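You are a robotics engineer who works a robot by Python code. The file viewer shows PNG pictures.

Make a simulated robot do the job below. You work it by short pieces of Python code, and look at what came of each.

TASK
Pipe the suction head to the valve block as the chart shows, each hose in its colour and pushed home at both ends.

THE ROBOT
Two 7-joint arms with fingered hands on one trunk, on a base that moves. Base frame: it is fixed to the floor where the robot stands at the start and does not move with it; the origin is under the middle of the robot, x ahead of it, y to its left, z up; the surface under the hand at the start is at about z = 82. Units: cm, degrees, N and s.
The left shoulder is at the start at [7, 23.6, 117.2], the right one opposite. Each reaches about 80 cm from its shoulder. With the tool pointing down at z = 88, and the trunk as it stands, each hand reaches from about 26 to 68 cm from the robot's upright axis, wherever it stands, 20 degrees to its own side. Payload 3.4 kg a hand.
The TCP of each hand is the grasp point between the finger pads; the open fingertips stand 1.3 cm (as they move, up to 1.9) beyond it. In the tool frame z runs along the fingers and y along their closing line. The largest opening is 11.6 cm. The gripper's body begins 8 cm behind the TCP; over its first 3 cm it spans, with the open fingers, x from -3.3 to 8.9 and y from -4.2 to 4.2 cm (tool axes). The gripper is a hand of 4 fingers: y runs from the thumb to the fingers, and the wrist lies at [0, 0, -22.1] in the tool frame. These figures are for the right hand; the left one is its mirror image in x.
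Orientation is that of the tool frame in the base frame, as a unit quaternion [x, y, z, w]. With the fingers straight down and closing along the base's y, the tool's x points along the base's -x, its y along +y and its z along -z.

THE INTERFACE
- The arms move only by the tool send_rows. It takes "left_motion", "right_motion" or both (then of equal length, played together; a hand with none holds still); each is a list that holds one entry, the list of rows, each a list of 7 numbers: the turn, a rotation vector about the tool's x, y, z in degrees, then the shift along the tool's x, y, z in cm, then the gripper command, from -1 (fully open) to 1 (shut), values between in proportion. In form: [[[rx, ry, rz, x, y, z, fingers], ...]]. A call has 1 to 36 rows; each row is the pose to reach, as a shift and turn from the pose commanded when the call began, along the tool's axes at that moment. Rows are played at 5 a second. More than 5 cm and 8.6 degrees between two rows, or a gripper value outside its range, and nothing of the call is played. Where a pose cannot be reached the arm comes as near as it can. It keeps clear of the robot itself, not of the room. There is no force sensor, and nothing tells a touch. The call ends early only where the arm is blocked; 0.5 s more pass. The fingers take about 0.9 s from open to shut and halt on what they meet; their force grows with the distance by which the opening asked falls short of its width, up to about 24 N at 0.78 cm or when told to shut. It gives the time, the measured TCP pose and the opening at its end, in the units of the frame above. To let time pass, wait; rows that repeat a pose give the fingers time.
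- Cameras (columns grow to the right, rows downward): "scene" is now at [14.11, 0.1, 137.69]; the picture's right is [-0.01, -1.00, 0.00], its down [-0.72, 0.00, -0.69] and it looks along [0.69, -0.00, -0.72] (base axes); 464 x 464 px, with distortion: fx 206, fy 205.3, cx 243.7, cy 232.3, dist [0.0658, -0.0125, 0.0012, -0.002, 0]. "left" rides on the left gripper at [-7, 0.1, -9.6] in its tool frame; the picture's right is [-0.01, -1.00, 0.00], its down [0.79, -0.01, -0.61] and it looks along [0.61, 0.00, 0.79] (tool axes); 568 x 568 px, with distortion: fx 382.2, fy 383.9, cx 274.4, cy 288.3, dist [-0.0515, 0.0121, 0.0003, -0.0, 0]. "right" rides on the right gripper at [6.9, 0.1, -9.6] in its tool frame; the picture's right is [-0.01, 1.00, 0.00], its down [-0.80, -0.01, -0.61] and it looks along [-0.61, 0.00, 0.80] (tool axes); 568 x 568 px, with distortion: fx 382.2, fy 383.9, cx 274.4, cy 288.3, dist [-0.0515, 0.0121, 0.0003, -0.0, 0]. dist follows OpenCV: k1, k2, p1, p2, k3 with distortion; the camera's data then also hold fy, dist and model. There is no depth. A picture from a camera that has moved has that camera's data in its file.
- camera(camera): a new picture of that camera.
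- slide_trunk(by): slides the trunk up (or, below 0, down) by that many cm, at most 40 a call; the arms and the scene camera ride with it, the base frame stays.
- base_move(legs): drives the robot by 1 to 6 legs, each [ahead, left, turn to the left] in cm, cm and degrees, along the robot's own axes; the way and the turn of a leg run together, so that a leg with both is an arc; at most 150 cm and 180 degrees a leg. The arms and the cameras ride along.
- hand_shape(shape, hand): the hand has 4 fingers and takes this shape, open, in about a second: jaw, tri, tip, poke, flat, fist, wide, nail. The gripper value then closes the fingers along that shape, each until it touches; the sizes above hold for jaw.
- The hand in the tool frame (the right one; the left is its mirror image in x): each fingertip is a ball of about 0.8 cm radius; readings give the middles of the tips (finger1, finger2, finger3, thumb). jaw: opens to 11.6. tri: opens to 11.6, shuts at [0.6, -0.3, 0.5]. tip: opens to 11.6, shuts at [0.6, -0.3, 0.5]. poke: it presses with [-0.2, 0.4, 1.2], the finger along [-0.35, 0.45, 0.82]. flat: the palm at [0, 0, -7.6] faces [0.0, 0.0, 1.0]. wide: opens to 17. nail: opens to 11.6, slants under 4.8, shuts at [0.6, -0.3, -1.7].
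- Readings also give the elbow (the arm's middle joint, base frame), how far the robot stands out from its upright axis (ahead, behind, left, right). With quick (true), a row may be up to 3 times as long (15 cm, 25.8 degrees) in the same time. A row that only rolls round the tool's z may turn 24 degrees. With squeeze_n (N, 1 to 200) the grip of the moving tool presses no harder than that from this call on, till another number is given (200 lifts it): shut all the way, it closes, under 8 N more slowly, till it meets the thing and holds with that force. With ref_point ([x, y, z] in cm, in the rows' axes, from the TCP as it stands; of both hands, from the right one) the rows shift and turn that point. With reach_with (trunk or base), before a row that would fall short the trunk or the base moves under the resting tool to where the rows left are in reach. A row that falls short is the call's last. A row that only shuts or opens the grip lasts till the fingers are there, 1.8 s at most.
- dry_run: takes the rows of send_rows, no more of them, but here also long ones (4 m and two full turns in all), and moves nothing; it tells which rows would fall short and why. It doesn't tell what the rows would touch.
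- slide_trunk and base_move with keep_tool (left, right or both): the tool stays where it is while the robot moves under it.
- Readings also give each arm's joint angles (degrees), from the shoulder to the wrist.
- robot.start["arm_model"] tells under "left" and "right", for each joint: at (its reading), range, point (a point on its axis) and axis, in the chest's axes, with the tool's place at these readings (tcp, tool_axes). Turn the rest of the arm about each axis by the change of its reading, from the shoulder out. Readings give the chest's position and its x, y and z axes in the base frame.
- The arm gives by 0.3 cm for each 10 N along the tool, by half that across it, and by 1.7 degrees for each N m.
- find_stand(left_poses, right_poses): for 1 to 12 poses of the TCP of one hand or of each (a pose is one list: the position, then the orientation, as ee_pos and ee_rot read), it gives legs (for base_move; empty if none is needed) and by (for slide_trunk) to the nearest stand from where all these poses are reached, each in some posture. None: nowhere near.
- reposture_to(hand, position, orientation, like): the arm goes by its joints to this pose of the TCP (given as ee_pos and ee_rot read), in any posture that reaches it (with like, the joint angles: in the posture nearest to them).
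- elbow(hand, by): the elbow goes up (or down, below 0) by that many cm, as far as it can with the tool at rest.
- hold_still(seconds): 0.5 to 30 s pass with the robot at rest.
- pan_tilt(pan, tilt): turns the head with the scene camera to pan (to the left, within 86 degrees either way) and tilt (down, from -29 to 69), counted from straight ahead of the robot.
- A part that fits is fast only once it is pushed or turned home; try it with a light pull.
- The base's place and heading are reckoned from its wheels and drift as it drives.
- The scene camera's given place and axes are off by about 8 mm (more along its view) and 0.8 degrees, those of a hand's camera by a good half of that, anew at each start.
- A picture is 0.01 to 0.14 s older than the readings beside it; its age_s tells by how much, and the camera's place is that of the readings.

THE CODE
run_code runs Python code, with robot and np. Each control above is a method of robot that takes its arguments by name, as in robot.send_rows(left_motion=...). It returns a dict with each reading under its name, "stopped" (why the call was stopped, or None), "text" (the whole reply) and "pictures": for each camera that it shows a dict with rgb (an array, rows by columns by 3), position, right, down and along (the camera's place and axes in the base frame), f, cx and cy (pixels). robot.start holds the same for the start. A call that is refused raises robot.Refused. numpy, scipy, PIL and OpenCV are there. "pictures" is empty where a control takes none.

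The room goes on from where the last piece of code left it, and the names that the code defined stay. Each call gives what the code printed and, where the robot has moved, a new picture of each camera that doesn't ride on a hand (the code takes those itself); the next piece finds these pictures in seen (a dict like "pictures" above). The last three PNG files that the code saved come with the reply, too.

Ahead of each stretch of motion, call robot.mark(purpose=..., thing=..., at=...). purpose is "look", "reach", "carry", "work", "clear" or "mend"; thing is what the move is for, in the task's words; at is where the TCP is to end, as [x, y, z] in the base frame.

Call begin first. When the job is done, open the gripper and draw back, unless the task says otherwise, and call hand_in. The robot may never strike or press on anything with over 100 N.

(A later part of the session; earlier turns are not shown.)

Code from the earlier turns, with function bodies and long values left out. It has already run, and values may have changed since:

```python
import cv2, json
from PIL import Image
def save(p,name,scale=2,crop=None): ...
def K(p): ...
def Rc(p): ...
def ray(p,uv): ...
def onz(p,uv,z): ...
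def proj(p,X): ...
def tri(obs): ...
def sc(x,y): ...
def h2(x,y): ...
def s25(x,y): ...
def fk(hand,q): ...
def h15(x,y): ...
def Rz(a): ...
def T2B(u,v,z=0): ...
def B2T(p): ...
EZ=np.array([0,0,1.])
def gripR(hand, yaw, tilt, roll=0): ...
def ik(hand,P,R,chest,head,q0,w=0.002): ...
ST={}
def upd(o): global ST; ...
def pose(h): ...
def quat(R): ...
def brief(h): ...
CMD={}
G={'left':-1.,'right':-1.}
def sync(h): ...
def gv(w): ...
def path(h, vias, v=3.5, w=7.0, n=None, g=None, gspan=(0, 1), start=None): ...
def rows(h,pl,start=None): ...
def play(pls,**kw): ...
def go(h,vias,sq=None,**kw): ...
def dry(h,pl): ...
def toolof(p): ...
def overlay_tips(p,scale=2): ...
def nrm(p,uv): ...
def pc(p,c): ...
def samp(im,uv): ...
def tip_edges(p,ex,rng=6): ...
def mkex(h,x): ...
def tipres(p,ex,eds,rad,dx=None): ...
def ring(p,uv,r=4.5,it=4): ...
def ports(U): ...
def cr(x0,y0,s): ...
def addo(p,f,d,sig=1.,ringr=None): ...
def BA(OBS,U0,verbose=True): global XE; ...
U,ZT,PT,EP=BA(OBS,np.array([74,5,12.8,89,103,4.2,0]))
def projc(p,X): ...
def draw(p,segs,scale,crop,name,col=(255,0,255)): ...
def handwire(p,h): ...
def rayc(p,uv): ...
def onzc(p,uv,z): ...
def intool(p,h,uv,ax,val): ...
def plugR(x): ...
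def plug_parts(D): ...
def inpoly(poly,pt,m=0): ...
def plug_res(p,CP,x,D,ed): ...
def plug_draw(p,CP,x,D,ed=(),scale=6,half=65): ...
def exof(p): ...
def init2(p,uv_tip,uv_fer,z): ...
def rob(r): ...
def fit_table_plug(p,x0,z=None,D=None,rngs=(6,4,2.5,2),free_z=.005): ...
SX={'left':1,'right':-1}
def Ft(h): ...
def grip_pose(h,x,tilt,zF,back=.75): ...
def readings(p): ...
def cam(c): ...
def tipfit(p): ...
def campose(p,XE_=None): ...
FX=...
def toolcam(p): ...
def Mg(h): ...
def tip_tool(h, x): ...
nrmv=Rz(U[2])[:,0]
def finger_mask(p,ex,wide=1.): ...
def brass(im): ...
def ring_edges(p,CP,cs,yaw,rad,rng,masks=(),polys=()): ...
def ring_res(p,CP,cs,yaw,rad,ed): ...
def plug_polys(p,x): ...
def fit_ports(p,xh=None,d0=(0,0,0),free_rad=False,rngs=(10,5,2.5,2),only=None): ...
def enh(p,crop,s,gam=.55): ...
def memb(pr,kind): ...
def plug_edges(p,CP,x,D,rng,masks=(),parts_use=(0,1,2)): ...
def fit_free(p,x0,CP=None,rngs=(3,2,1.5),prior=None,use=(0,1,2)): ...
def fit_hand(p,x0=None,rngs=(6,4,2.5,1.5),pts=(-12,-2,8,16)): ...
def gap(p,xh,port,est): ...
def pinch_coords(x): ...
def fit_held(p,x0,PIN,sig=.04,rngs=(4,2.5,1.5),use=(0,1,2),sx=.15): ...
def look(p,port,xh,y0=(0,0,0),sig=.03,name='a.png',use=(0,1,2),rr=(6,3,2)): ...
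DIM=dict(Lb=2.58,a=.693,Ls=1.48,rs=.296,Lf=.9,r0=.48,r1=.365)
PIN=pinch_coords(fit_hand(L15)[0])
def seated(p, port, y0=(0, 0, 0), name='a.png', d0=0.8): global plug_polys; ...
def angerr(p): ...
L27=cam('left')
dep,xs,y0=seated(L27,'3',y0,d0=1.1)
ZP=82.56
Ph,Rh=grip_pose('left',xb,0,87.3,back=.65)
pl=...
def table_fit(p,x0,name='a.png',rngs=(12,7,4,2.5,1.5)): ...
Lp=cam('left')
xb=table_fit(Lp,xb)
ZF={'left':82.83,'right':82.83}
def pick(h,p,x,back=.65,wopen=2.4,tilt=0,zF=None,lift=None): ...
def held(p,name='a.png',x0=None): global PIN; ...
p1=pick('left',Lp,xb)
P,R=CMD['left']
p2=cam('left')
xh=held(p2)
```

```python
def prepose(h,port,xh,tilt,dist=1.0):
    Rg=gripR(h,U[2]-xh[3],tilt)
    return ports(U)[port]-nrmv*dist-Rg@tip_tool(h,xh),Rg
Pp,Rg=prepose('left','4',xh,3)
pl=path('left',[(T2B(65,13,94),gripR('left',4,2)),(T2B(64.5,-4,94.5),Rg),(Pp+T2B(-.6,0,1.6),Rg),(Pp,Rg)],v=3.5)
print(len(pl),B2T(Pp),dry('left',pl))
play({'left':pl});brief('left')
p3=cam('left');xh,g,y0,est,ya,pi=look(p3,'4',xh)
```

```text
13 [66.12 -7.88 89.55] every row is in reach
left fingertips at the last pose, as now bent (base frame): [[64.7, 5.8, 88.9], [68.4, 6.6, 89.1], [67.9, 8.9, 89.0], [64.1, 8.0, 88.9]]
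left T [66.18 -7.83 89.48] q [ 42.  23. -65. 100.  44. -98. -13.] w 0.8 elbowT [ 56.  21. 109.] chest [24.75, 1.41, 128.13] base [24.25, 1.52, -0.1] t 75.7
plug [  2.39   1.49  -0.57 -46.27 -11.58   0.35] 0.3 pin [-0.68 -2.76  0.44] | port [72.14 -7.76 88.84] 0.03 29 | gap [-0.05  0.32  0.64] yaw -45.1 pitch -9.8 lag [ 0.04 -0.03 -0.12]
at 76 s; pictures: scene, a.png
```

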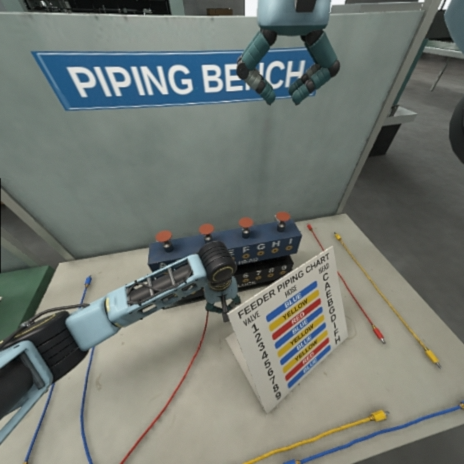

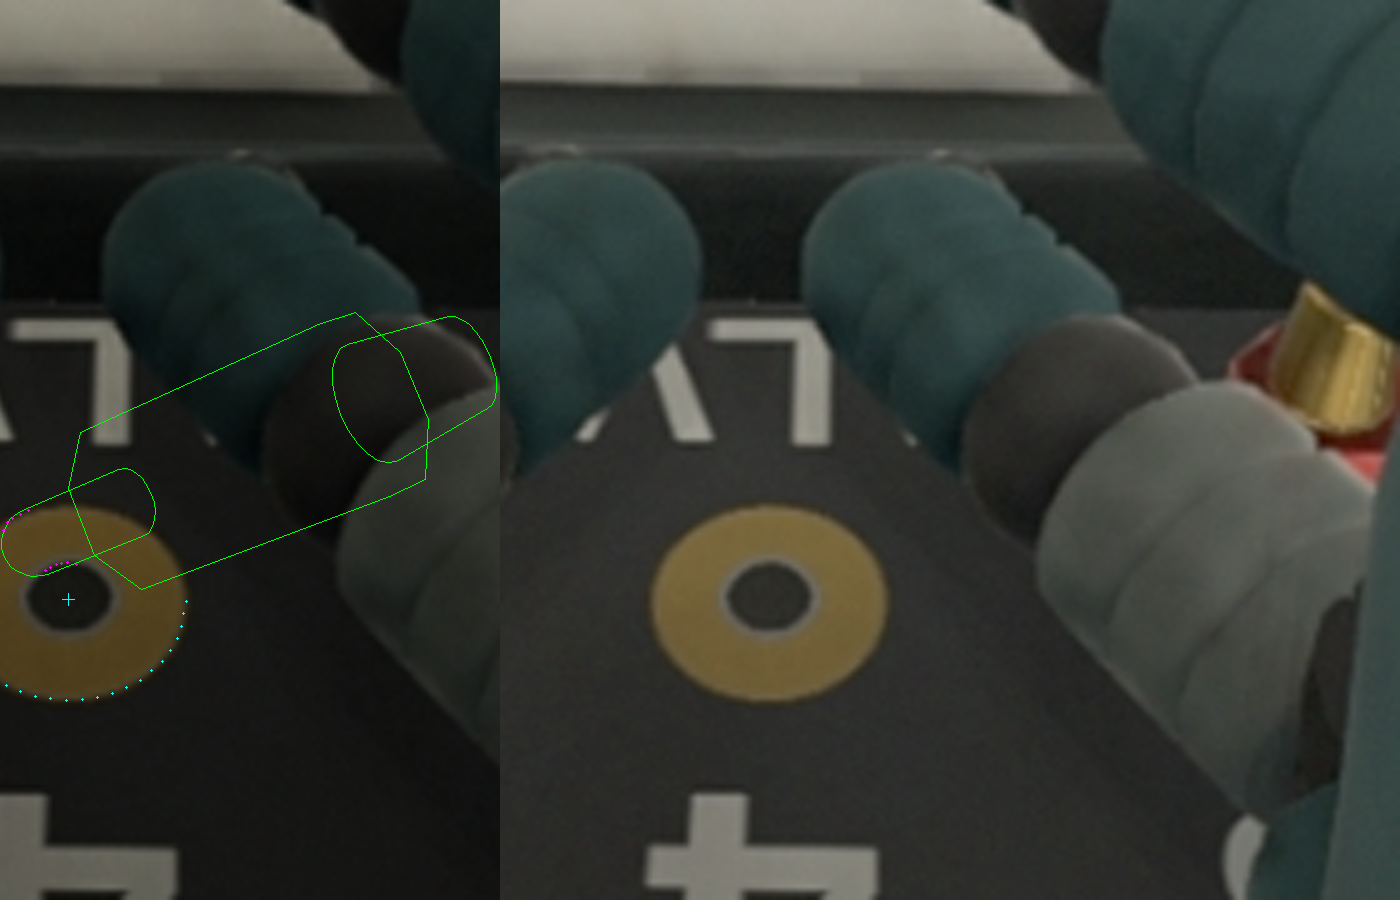

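```python
robot.mark(purpose='mend',thing='blue hose plug',at=T2B(66,22,92).tolist())
P,R=CMD['left']
pl=path('left',[(P+T2B(-.8,0,4.5),R),(T2B(64.5,6,95),gripR('left',8,0)),(T2B(66,21,93),gripR('left',0,0))],v=4,g=gv(3))
play({'left':pl});brief('left')
upd(robot.hand_shape(shape='nail',hand='left'));G['left']=-1.
Lp=cam('left');save(Lp,'l.png',1.5)
print(robot.pan_tilt.__doc__)
```

```text
left T [66.08 21.16 92.84] q [ 22.  83. -46. 123.  71. -75. -50.] w 2.94 elbowT [ 46.  43. 124.] chest [24.85, 1.54, 128.18] base [24.25, 1.52, -0.1] t 78.4
None
at 79 s; pictures: scene, l.png
```

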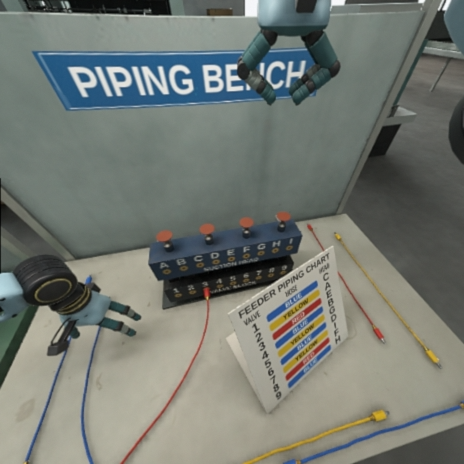

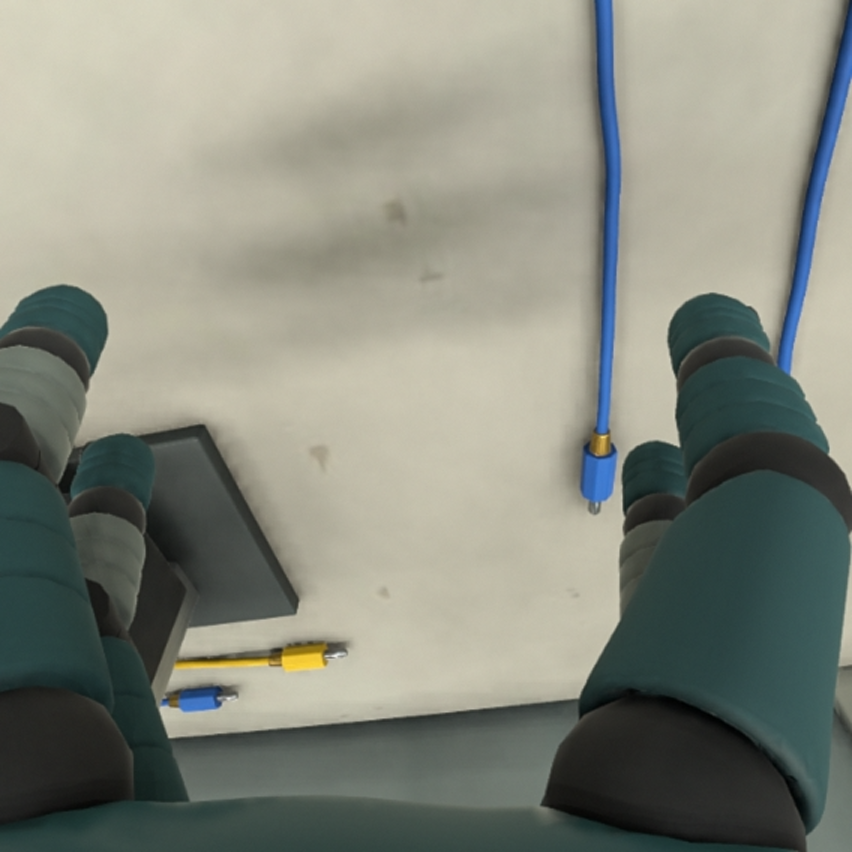

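```python
FZ={'left':-1.8,'right':-1.8}
def Ft(h): return np.array([SX[h]*1.9,0,FZ[h]])
def finger_mask(p,ex,wide=1.):
    out=[]
    for X in p['st'][p['cam']+'_fingertips']:
        X=np.array(X);sg=np.sign(X[1]);bs=np.array([X[0],sg*2.9,-8.3])
        a=np.array([abs(X[1]),X[2]]);b=np.array([2.9,-8.3]);d=np.linalg.norm(b-a);l1,l2=4.9,4.9
        t=(l1*l1-l2*l2+d*d)/(2*d);hh=np.sqrt(max(l1*l1-t*t,0));e=(b-a)/d;k=a+e*t+np.array([-e[1],e[0]])*hh
        kn=np.array([X[0],sg*k[0],k[1]])
        for a,b,r0,r1 in((X,kn,.8,1.15),(kn,bs,1.15,1.25)):
            for f in np.linspace(0,1,12):
                c=(a*(1-f)+b*f-ex[0])@ex[1]
                if c[2]>1: out.append((pc(p,c)[0],wide*(r0*(1-f)+r1*f)*p['f']*np.linalg.norm(c)/c[2]**2))
    return out
xb=table_fit(Lp,init2(Lp,h15(594,514),h15(602,433),ZP),rngs=(5,3,2))
Ph,Rh=grip_pose('left',xb,0,85.6,back=.5)
go('left',[(Ph+EZ*2.5+T2B(-1,-1),Rh),(Ph,Rh)],v=3,g=gv(2.5),gspan=(0,.7));brief('left');print(ST['left_fingertips'])
Lp=cam('left');xb=table_fit(Lp,xb)
im=cv2.resize(Lp['rgb'],None,fx=1.5,fy=1.5,interpolation=cv2.INTER_CUBIC)
for c,r in finger_mask(Lp,exof(Lp)): cv2.circle(im,tuple(int(a) for a in c*1.5),int(r*1.5),(90,90,0),1)
Image.fromarray(im).save('l.png')
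```

```text
plug T [78.08 28.01 82.56] yawT -4.8 pitch 0.1 roll 1.0 res 0.22 113
left T [75.76 28.18 83.82] q [ 26.  65. -47.  86.  68. -71. -67.] w 2.49 elbowT [ 49.  39. 117.] chest [24.88, 1.55, 128.18] base [24.25, 1.52, -0.1] t 82.3
[[-1.87, 1.99, -1.82], [1.84, 2.01, -1.65], [1.86, -2.02, -1.71], [-1.94, -2.08, -1.66]]
plug T [77.91 27.91 82.56] yawT -4.8 pitch 0.2 roll 0.2 res 0.14 234
at 82 s; pictures: scene, a.png, l.png
```

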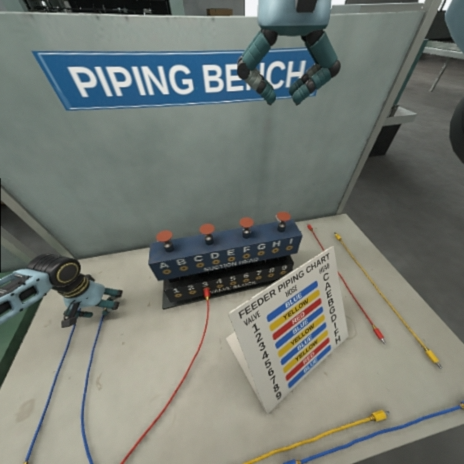

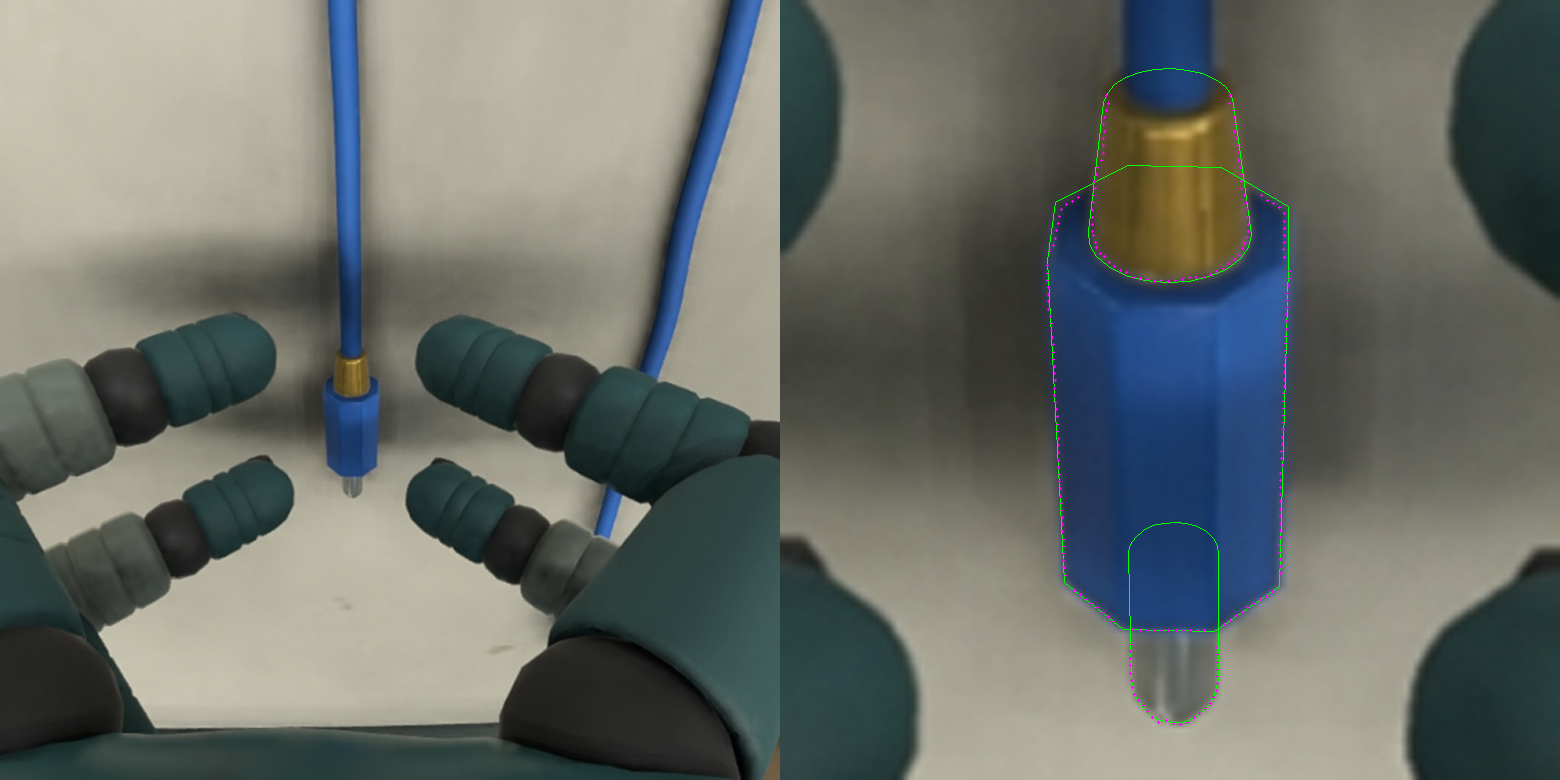

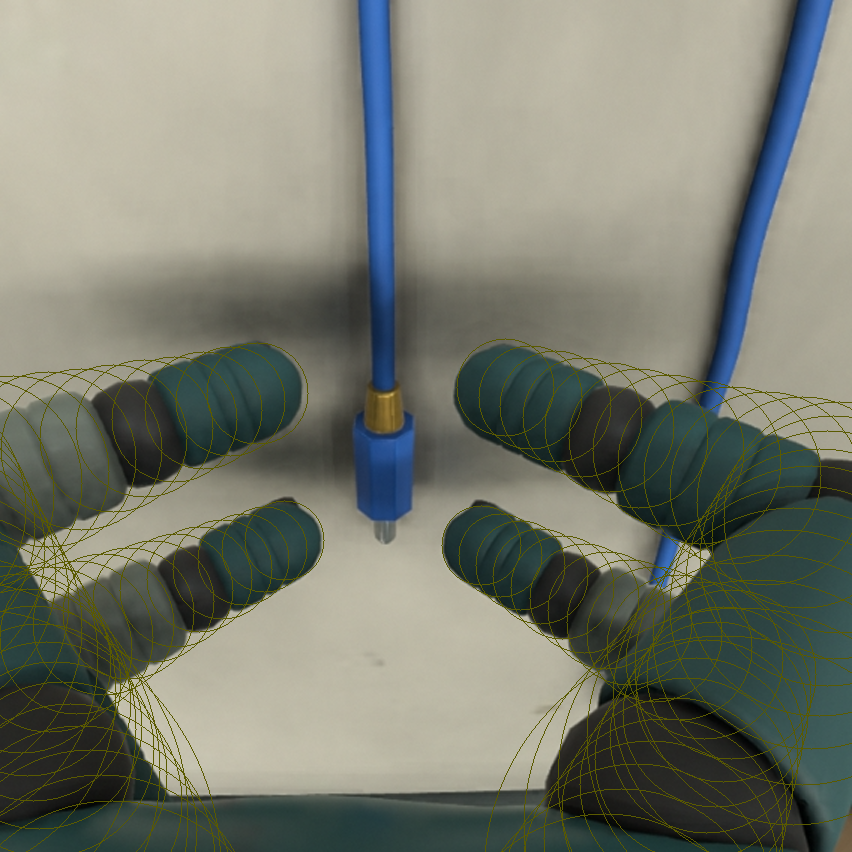

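```python
FZ={'left':-1.72,'right':-1.78}
P,R=grip_pose('left',xb,0,82.7,back=.55);P[:2]+=(CMD['left'][0]-Lp['tool'][0])[:2]
go('left',[(P,R)],v=1.2)
p1=cam('left');print(readings(p1)[0]-P,ST['left_fingertips']);xh=held(p1,'b.png',np.array([.55,0,-.3,0,0,0]))
play({'left':[(P,R,1.)]},squeeze_n=5)
p2=cam('left');print(readings(p2)[0]-P,ST['left_fingertips']);xh=held(p2,'c.png',xh)
play({'left':[(P+EZ*.8*k+T2B(-.2*k,0),R,1.) for k in(.5,1.5,2.5,3.5,4.5,5)]})
p3=cam('left');print(ST['left_fingertips']);xh=held(p3)
```

```text
[ 0.04 -0.02  0.23] [[-1.87, 1.99, -1.82], [1.93, 1.97, -1.81], [1.88, -1.95, -1.79], [-1.94, -2.08, -1.66]]
held [ 0.66 -0.12 -0.37 -0.33  1.32  0.05] res 0.26 232 pin [-0.65  0.11  0.39] tips [1.99, 1.97, -1.95, -2.08]
[ 0.03 -0.04  0.22] [[-1.9, 1.15, -1.68], [1.93, 1.38, -1.72], [1.87, -1.33, -1.67], [-1.9, -1.0, -1.72]]
held [ 0.69 -0.05 -0.38  1.06  1.17  1.7 ] res 0.27 196 pin [-0.68  0.06  0.39] tips [1.15, 1.38, -1.33, -1.0]
[[-1.89, 1.07, -1.66], [1.92, 1.28, -1.83], [1.86, -1.33, -1.73], [-1.9, -0.68, -1.68]]
held [ 0.81 -0.05 -0.45  1.77  1.3   2.42] res 0.28 194 pin [-0.8   0.07  0.47] tips [1.07, 1.28, -1.33, -0.68]
at 86 s; pictures: scene, b.png, c.png, a.png
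```

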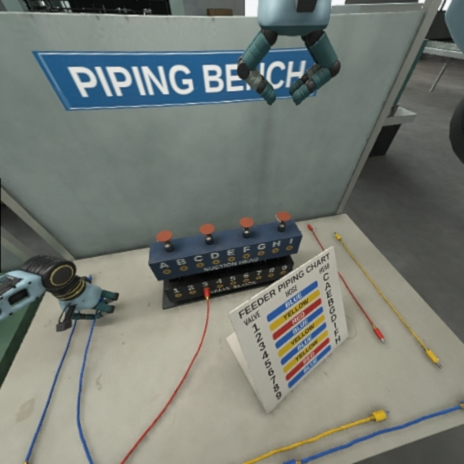

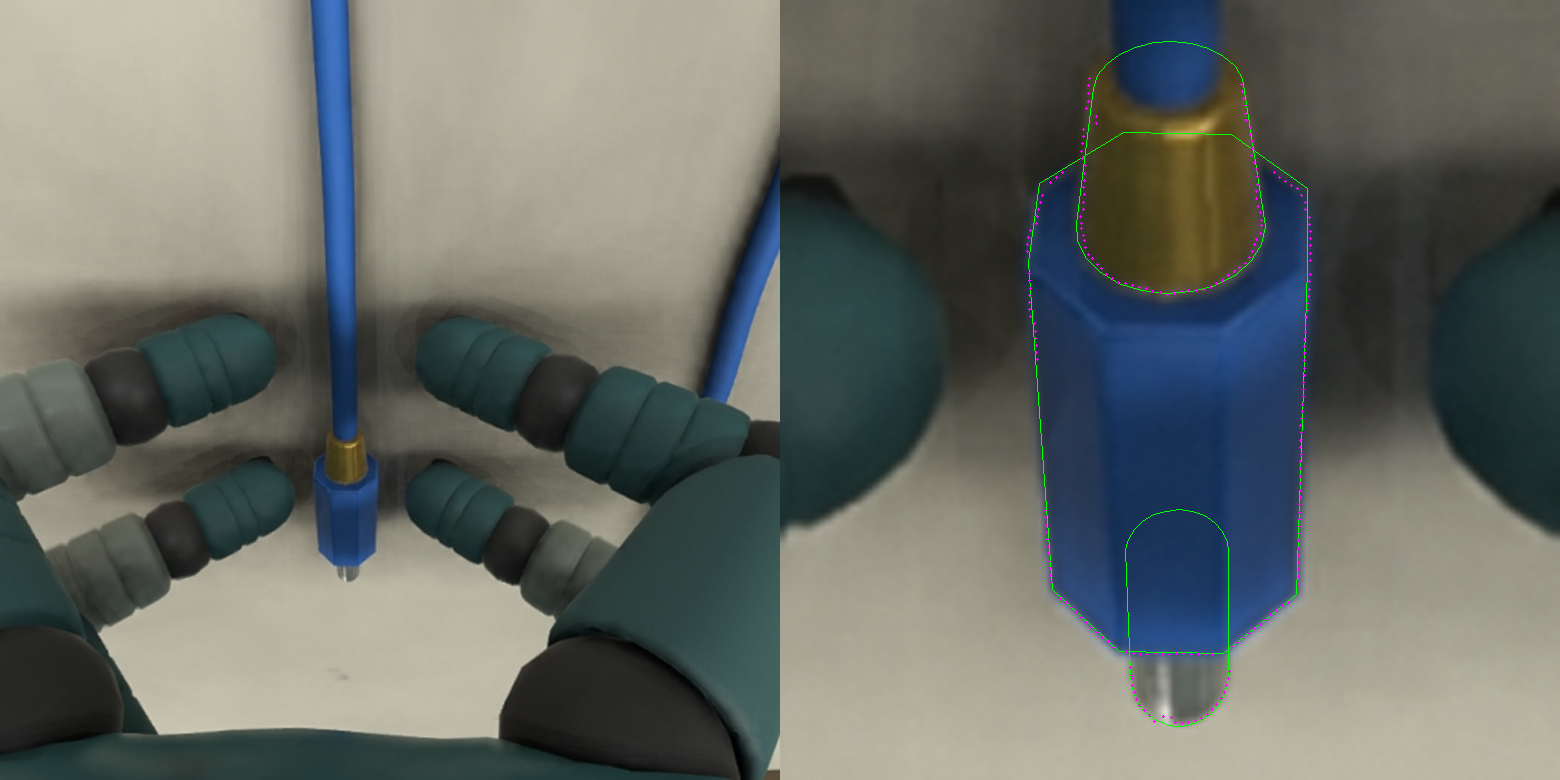

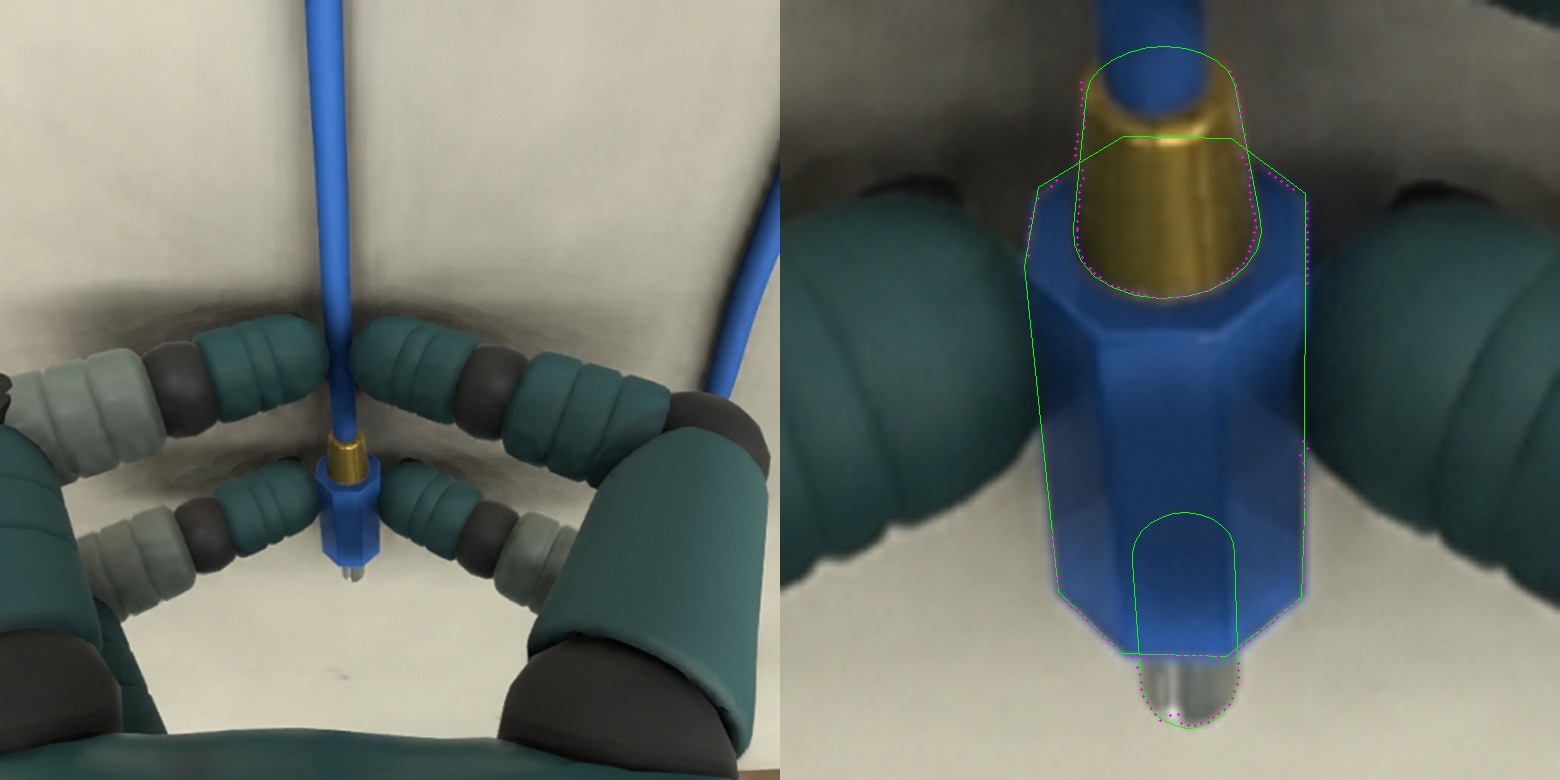

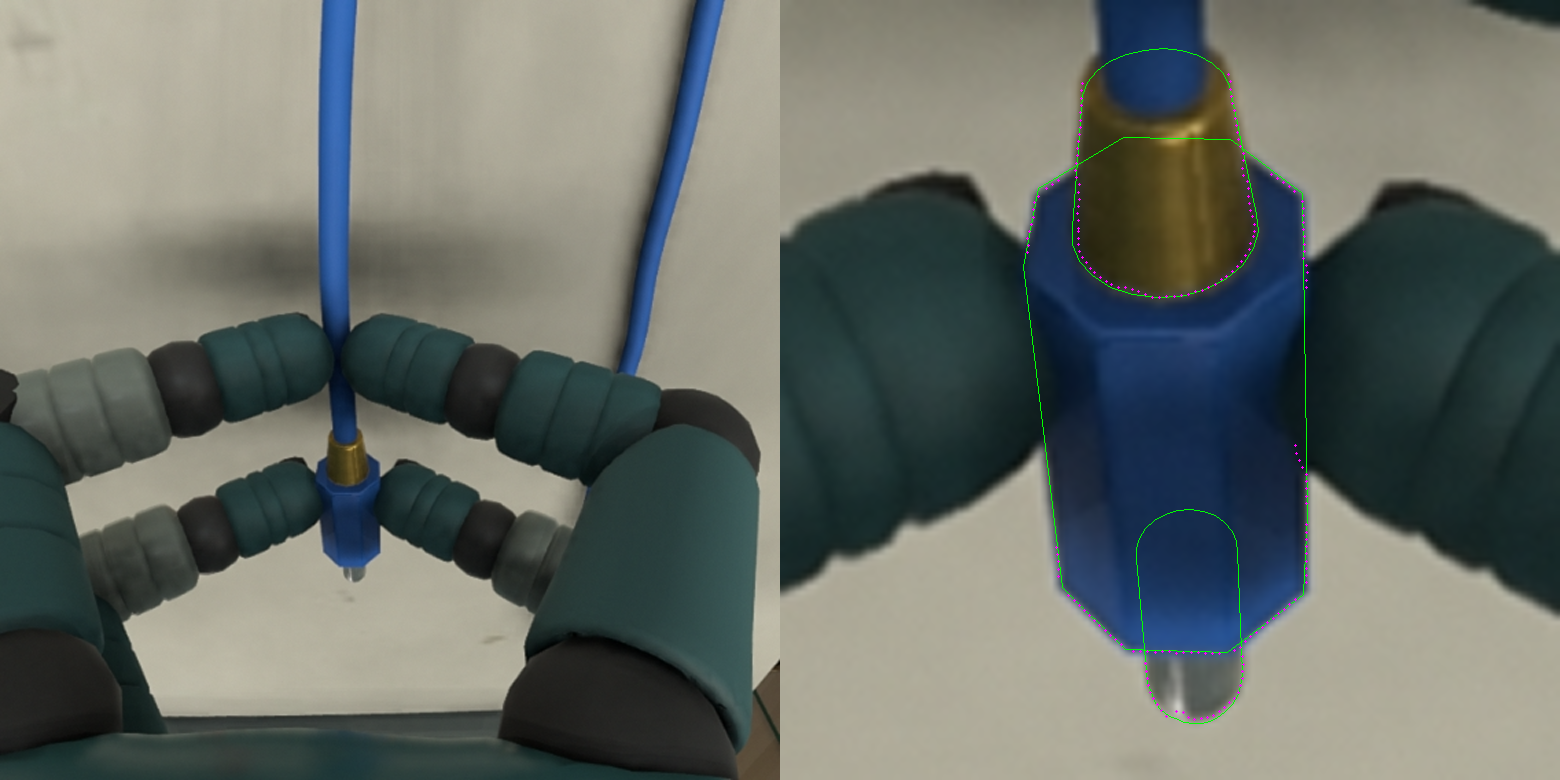

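```python
robot.mark(purpose='carry',thing='blue hose to valve 4',at=(ports(U)['4']-T2B(6,0)).tolist())
def prepose(h,port,xh,tilt,dist=1.0,roll=0):
    Rg=gripR(h,U[2]-xh[3],tilt,roll)
    return ports(U)[port]-nrmv*dist-Rg@tip_tool(h,xh),Rg
PIN=np.array([-.72,0,.42]);xh,_,_=fit_held(p3,xh,PIN,.01);PIN=pinch_coords(xh);print(xh,PIN)
Pp,Rg=prepose('left','4',xh,3,roll=4)
pl=path('left',[(T2B(70,23,89),gripR('left',0,1)),(T2B(64.8,12,91.5),gripR('left',2,2)),(T2B(64.5,-3,91.5),Rg),(Pp+T2B(-.7,0,1.5),Rg),(Pp,Rg)],v=3)
print(len(pl),B2T(Pp),dry('left',pl))
play({'left':pl});brief('left');print(ST['left_fingertips'])
p4=cam('left');save(p4,'l.png',1.5);xh,g,y0,est,ya,pi=look(p4,'4',xh)
```

```text
[ 0.76 -0.04 -0.41  1.72  0.99  1.79] [-0.75  0.07  0.42]
17 [66.17 -7.58 87.23] every row is in reach
left fingertips at the last pose, as now bent (base frame): [[64.5, 6.2, 88.6], [68.3, 6.6, 88.9], [67.8, 9.1, 89.1], [64.2, 7.8, 88.7]]
left T [66.17 -7.55 87.08] q [ 39.  20. -65.  95.  40. -98. -17.] w 0.32 elbowT [ 55.  20. 109.] chest [24.69, 1.39, 128.3] base [24.25, 1.52, -0.1] t 91.1
[[-1.89, 1.07, -1.66], [1.92, 1.28, -1.83], [1.86, -1.33, -1.73], [-1.9, -0.68, -1.68]]
plug [ 0.71 -0.04 -0.39  2.24  1.95  2.19] 0.31 pin [-0.69  0.07  0.41] | port [72.21 -7.86 89.01] 0.05 81 | gap [ 1.03 -0.05  0.2 ] yaw 0.0 pitch 4.8 lag [ 0.01  0.01 -0.13]
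at 92 s; pictures: scene, l.png, a.png
```

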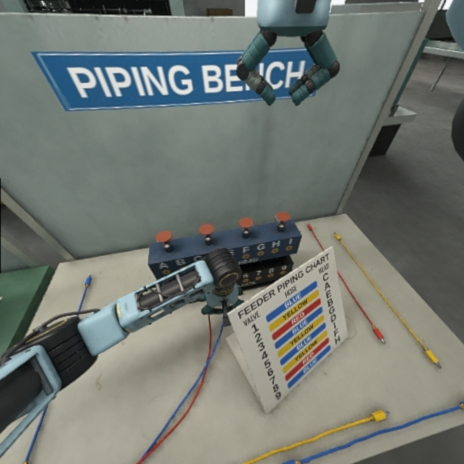

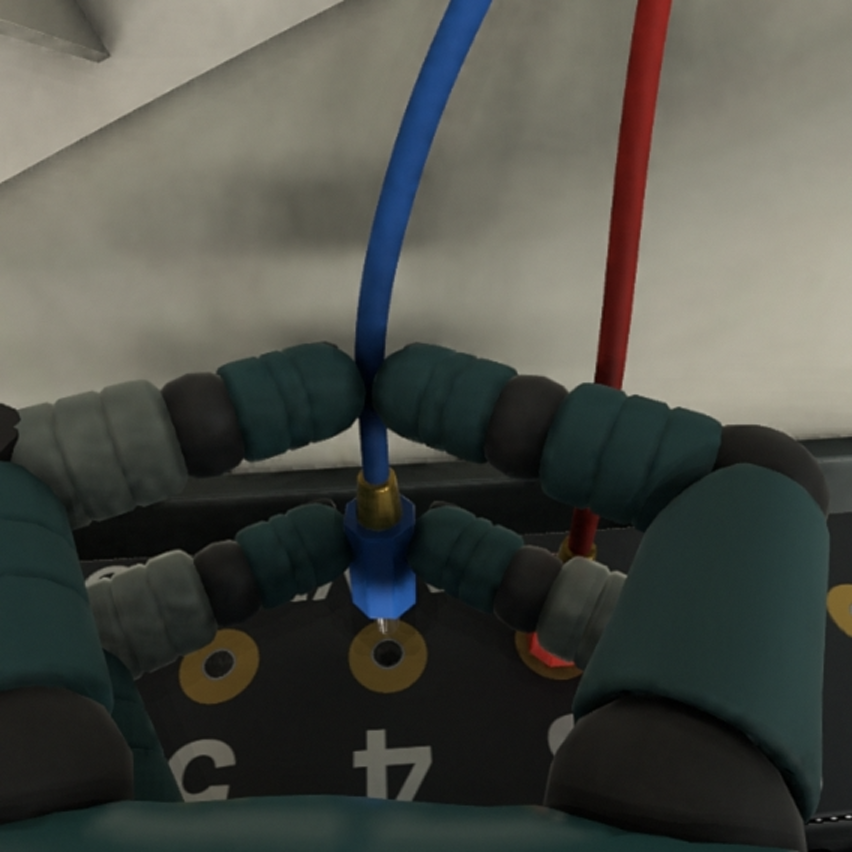

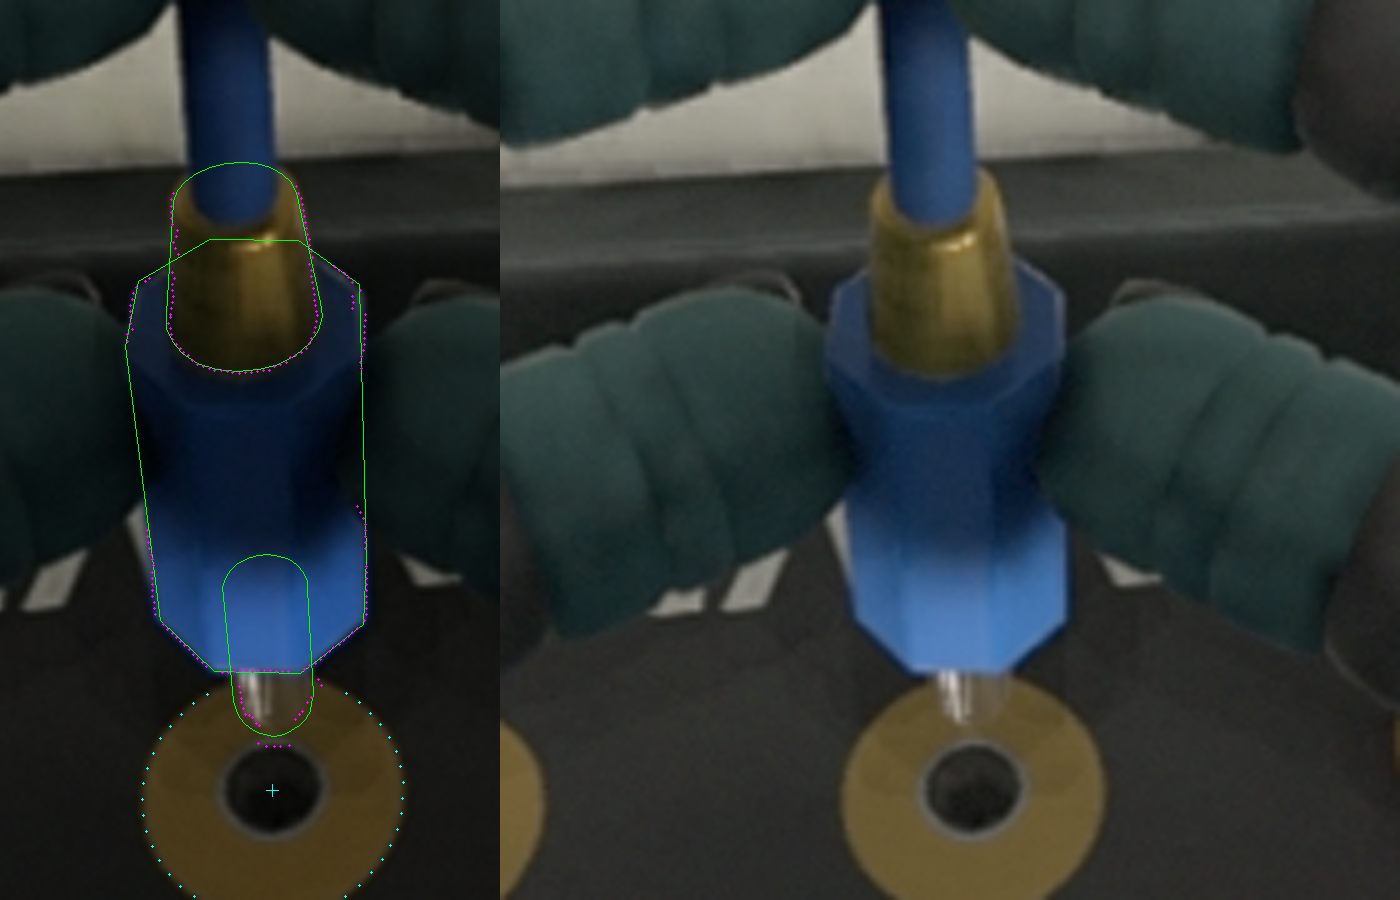

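```python
robot.mark(purpose='work',thing='blue plug into valve 4',at=(ports(U)['4']-T2B(4.6,0)).tolist())
def enter(h,g,depth=.3,dz=0):
    P,R=CMD[h];gT=B2T(g);gT[2]+=dz
    ds=[gT[0]*.3,gT[0]-.35,gT[0]+depth*.2-.1,gT[0]+depth*.7,gT[0]+depth]
    play({h:[(P+T2B(d,gT[1]*f,gT[2]*f),R,G[h]) for d,f in zip(ds,[.8,1,1,1,1])]})
enter('left',g,.35,.02)
p5=cam('left');print(ST['left_fingertips']);xh,g,y0,est,ya,pi=look(p5,'4',xh,y0,use=(0,2))
```

```text
[[-1.89, 1.07, -1.66], [1.92, 1.28, -1.83], [1.86, -1.33, -1.73], [-1.9, -0.68, -1.68]]
plug [ 0.65 -0.03 -0.4   2.98  0.67  2.01] 0.25 pin [-0.65  0.07  0.41] | port [72.25 -7.82 88.92] 0.08 41 | gap [-0.18 -0.   -0.07] yaw 1.0 pitch 3.5 lag [-0.12 -0.03 -0.07]
at 94 s; pictures: scene, a.png
```

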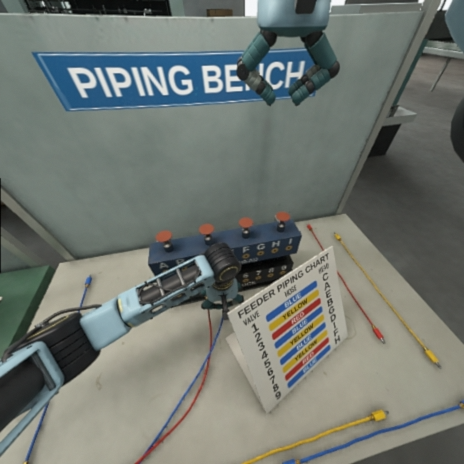

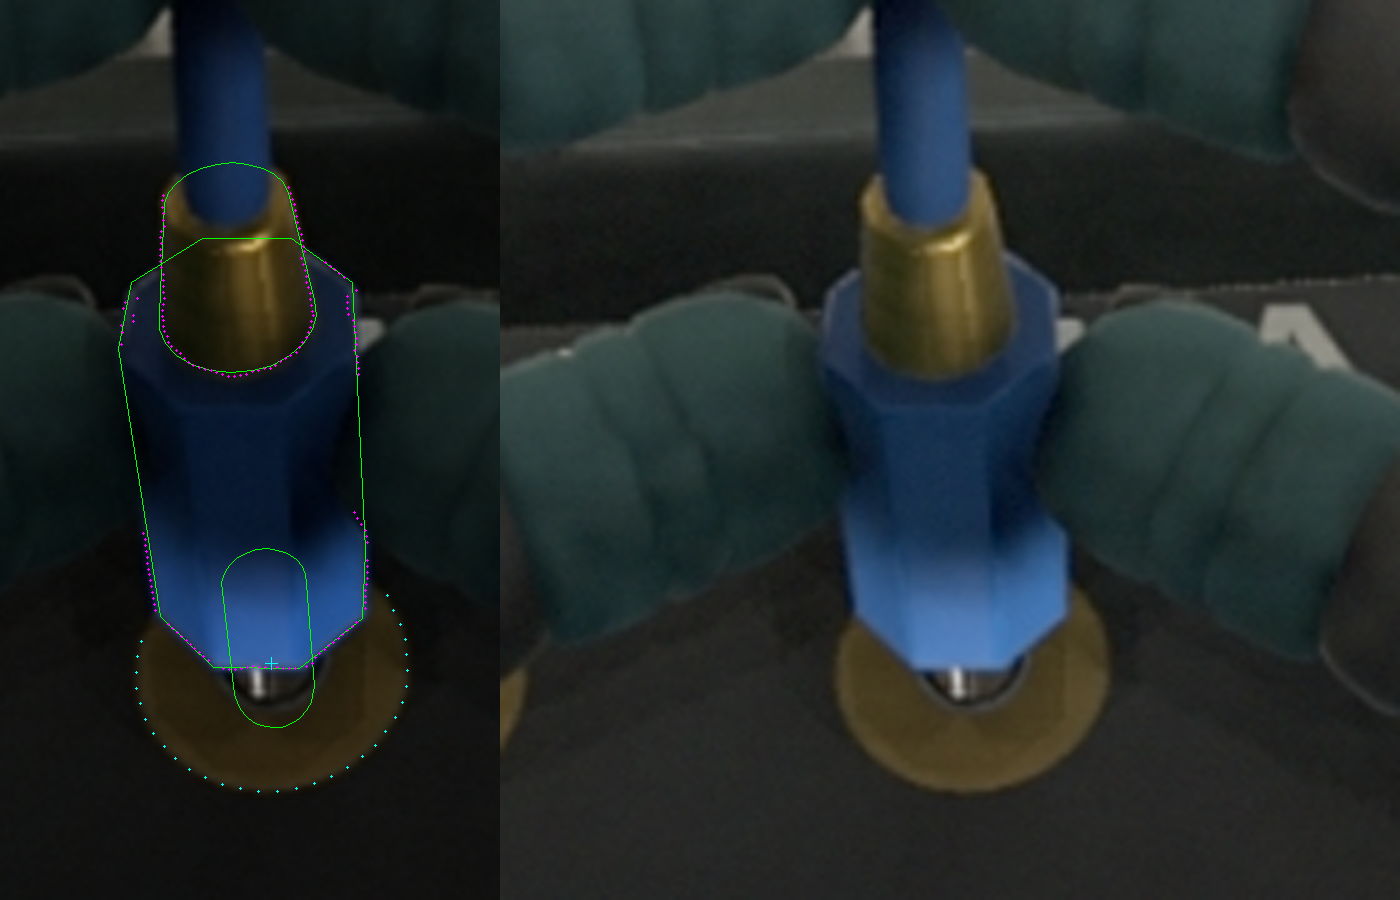

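```python
P,R=CMD['left'];F=P+R@Ft('left')
Rg=gripR('left',U[2]-2.5,5.5,4);F2=F+T2B(.72,0,.12)
go('left',[(F2-Rg@Ft('left'),Rg)],n=4,sq=10)
p6=cam('left');print(ST['left_fingertips']);dep,xs,y0=seated(p6,'4',y0,d0=.6)
```

```text
[[-1.89, 1.07, -1.66], [1.92, 1.28, -1.83], [1.94, -1.23, -1.76], [-1.9, -0.68, -1.68]]
port [72.18 -7.88 88.84] 26 depth 0.75 ang [0.13 3.06 3.3 ] 0.32 164 lag [-0.36 -0.04 -0.19] pinch behind centre [ 0.74 -0.03 -0.44]
at 95 s; pictures: scene, a.png
```

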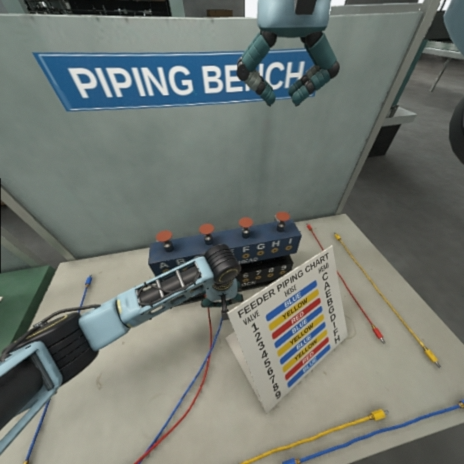

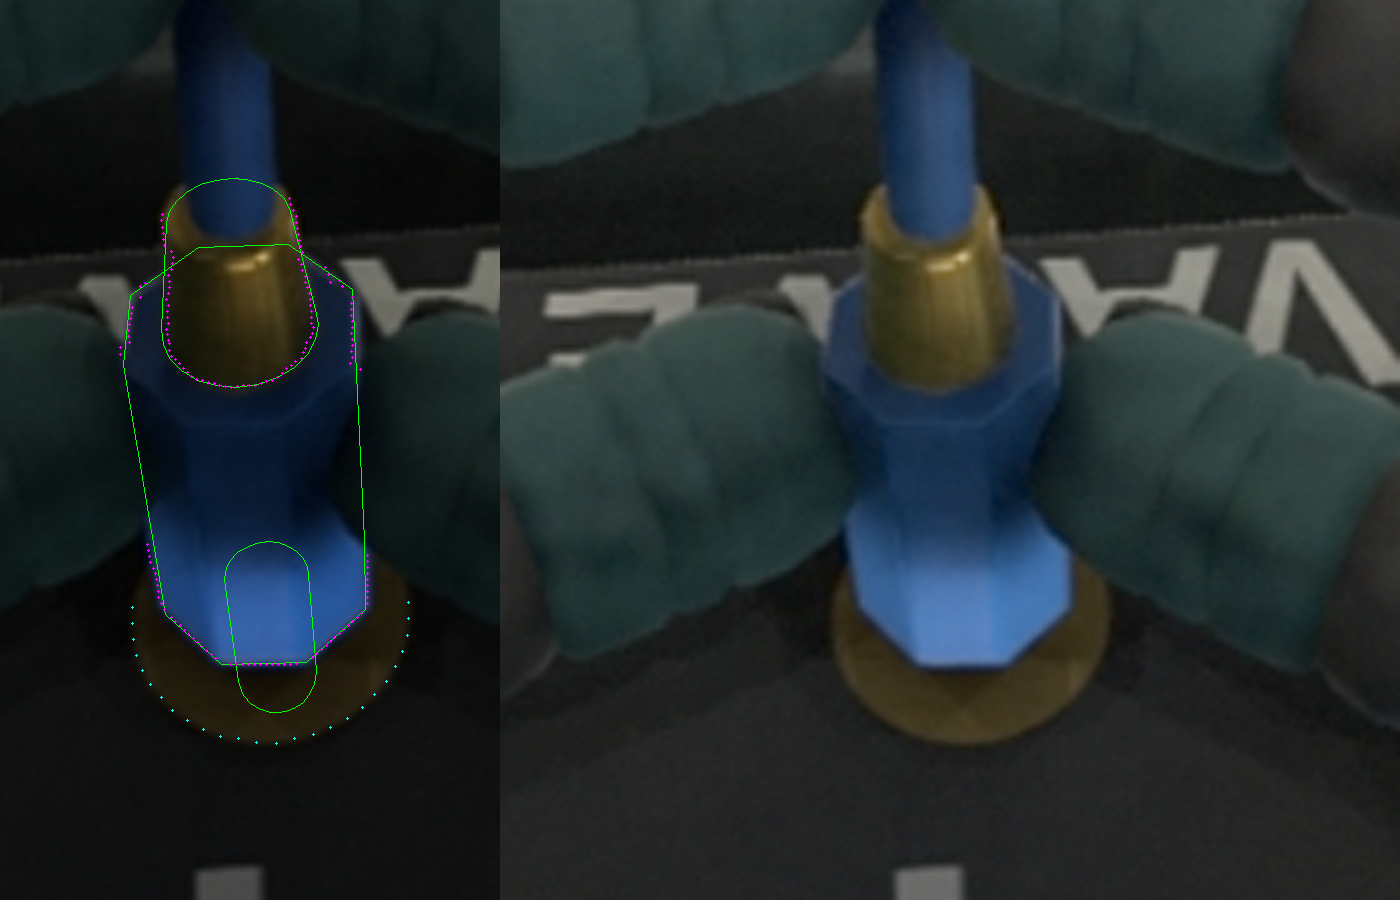

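```python
P,R=CMD['left'];F=P+R@Ft('left')
Rg=gripR('left',U[2]-2.5,7.5,4);F2=F+T2B(.65,0,.1)
go('left',[(F2-Rg@Ft('left'),Rg)],n=5,sq=22)
p7=cam('left');print(ST['left_fingertips']);dep,xs,y0=seated(p7,'4',y0,d0=1.)
```

```text
[[-1.97, 0.87, -1.99], [1.89, 1.14, -1.82], [1.94, -1.23, -1.76], [-1.95, -0.51, -1.98]]
port [72.2  -7.7  88.78] 3 depth 1.21 ang [-0.45  2.2   4.46] 0.21 153 lag [-0.53  0.14 -0.34] pinch behind centre [ 0.73 -0.02 -0.41]
at 97 s; pictures: scene, a.png
```

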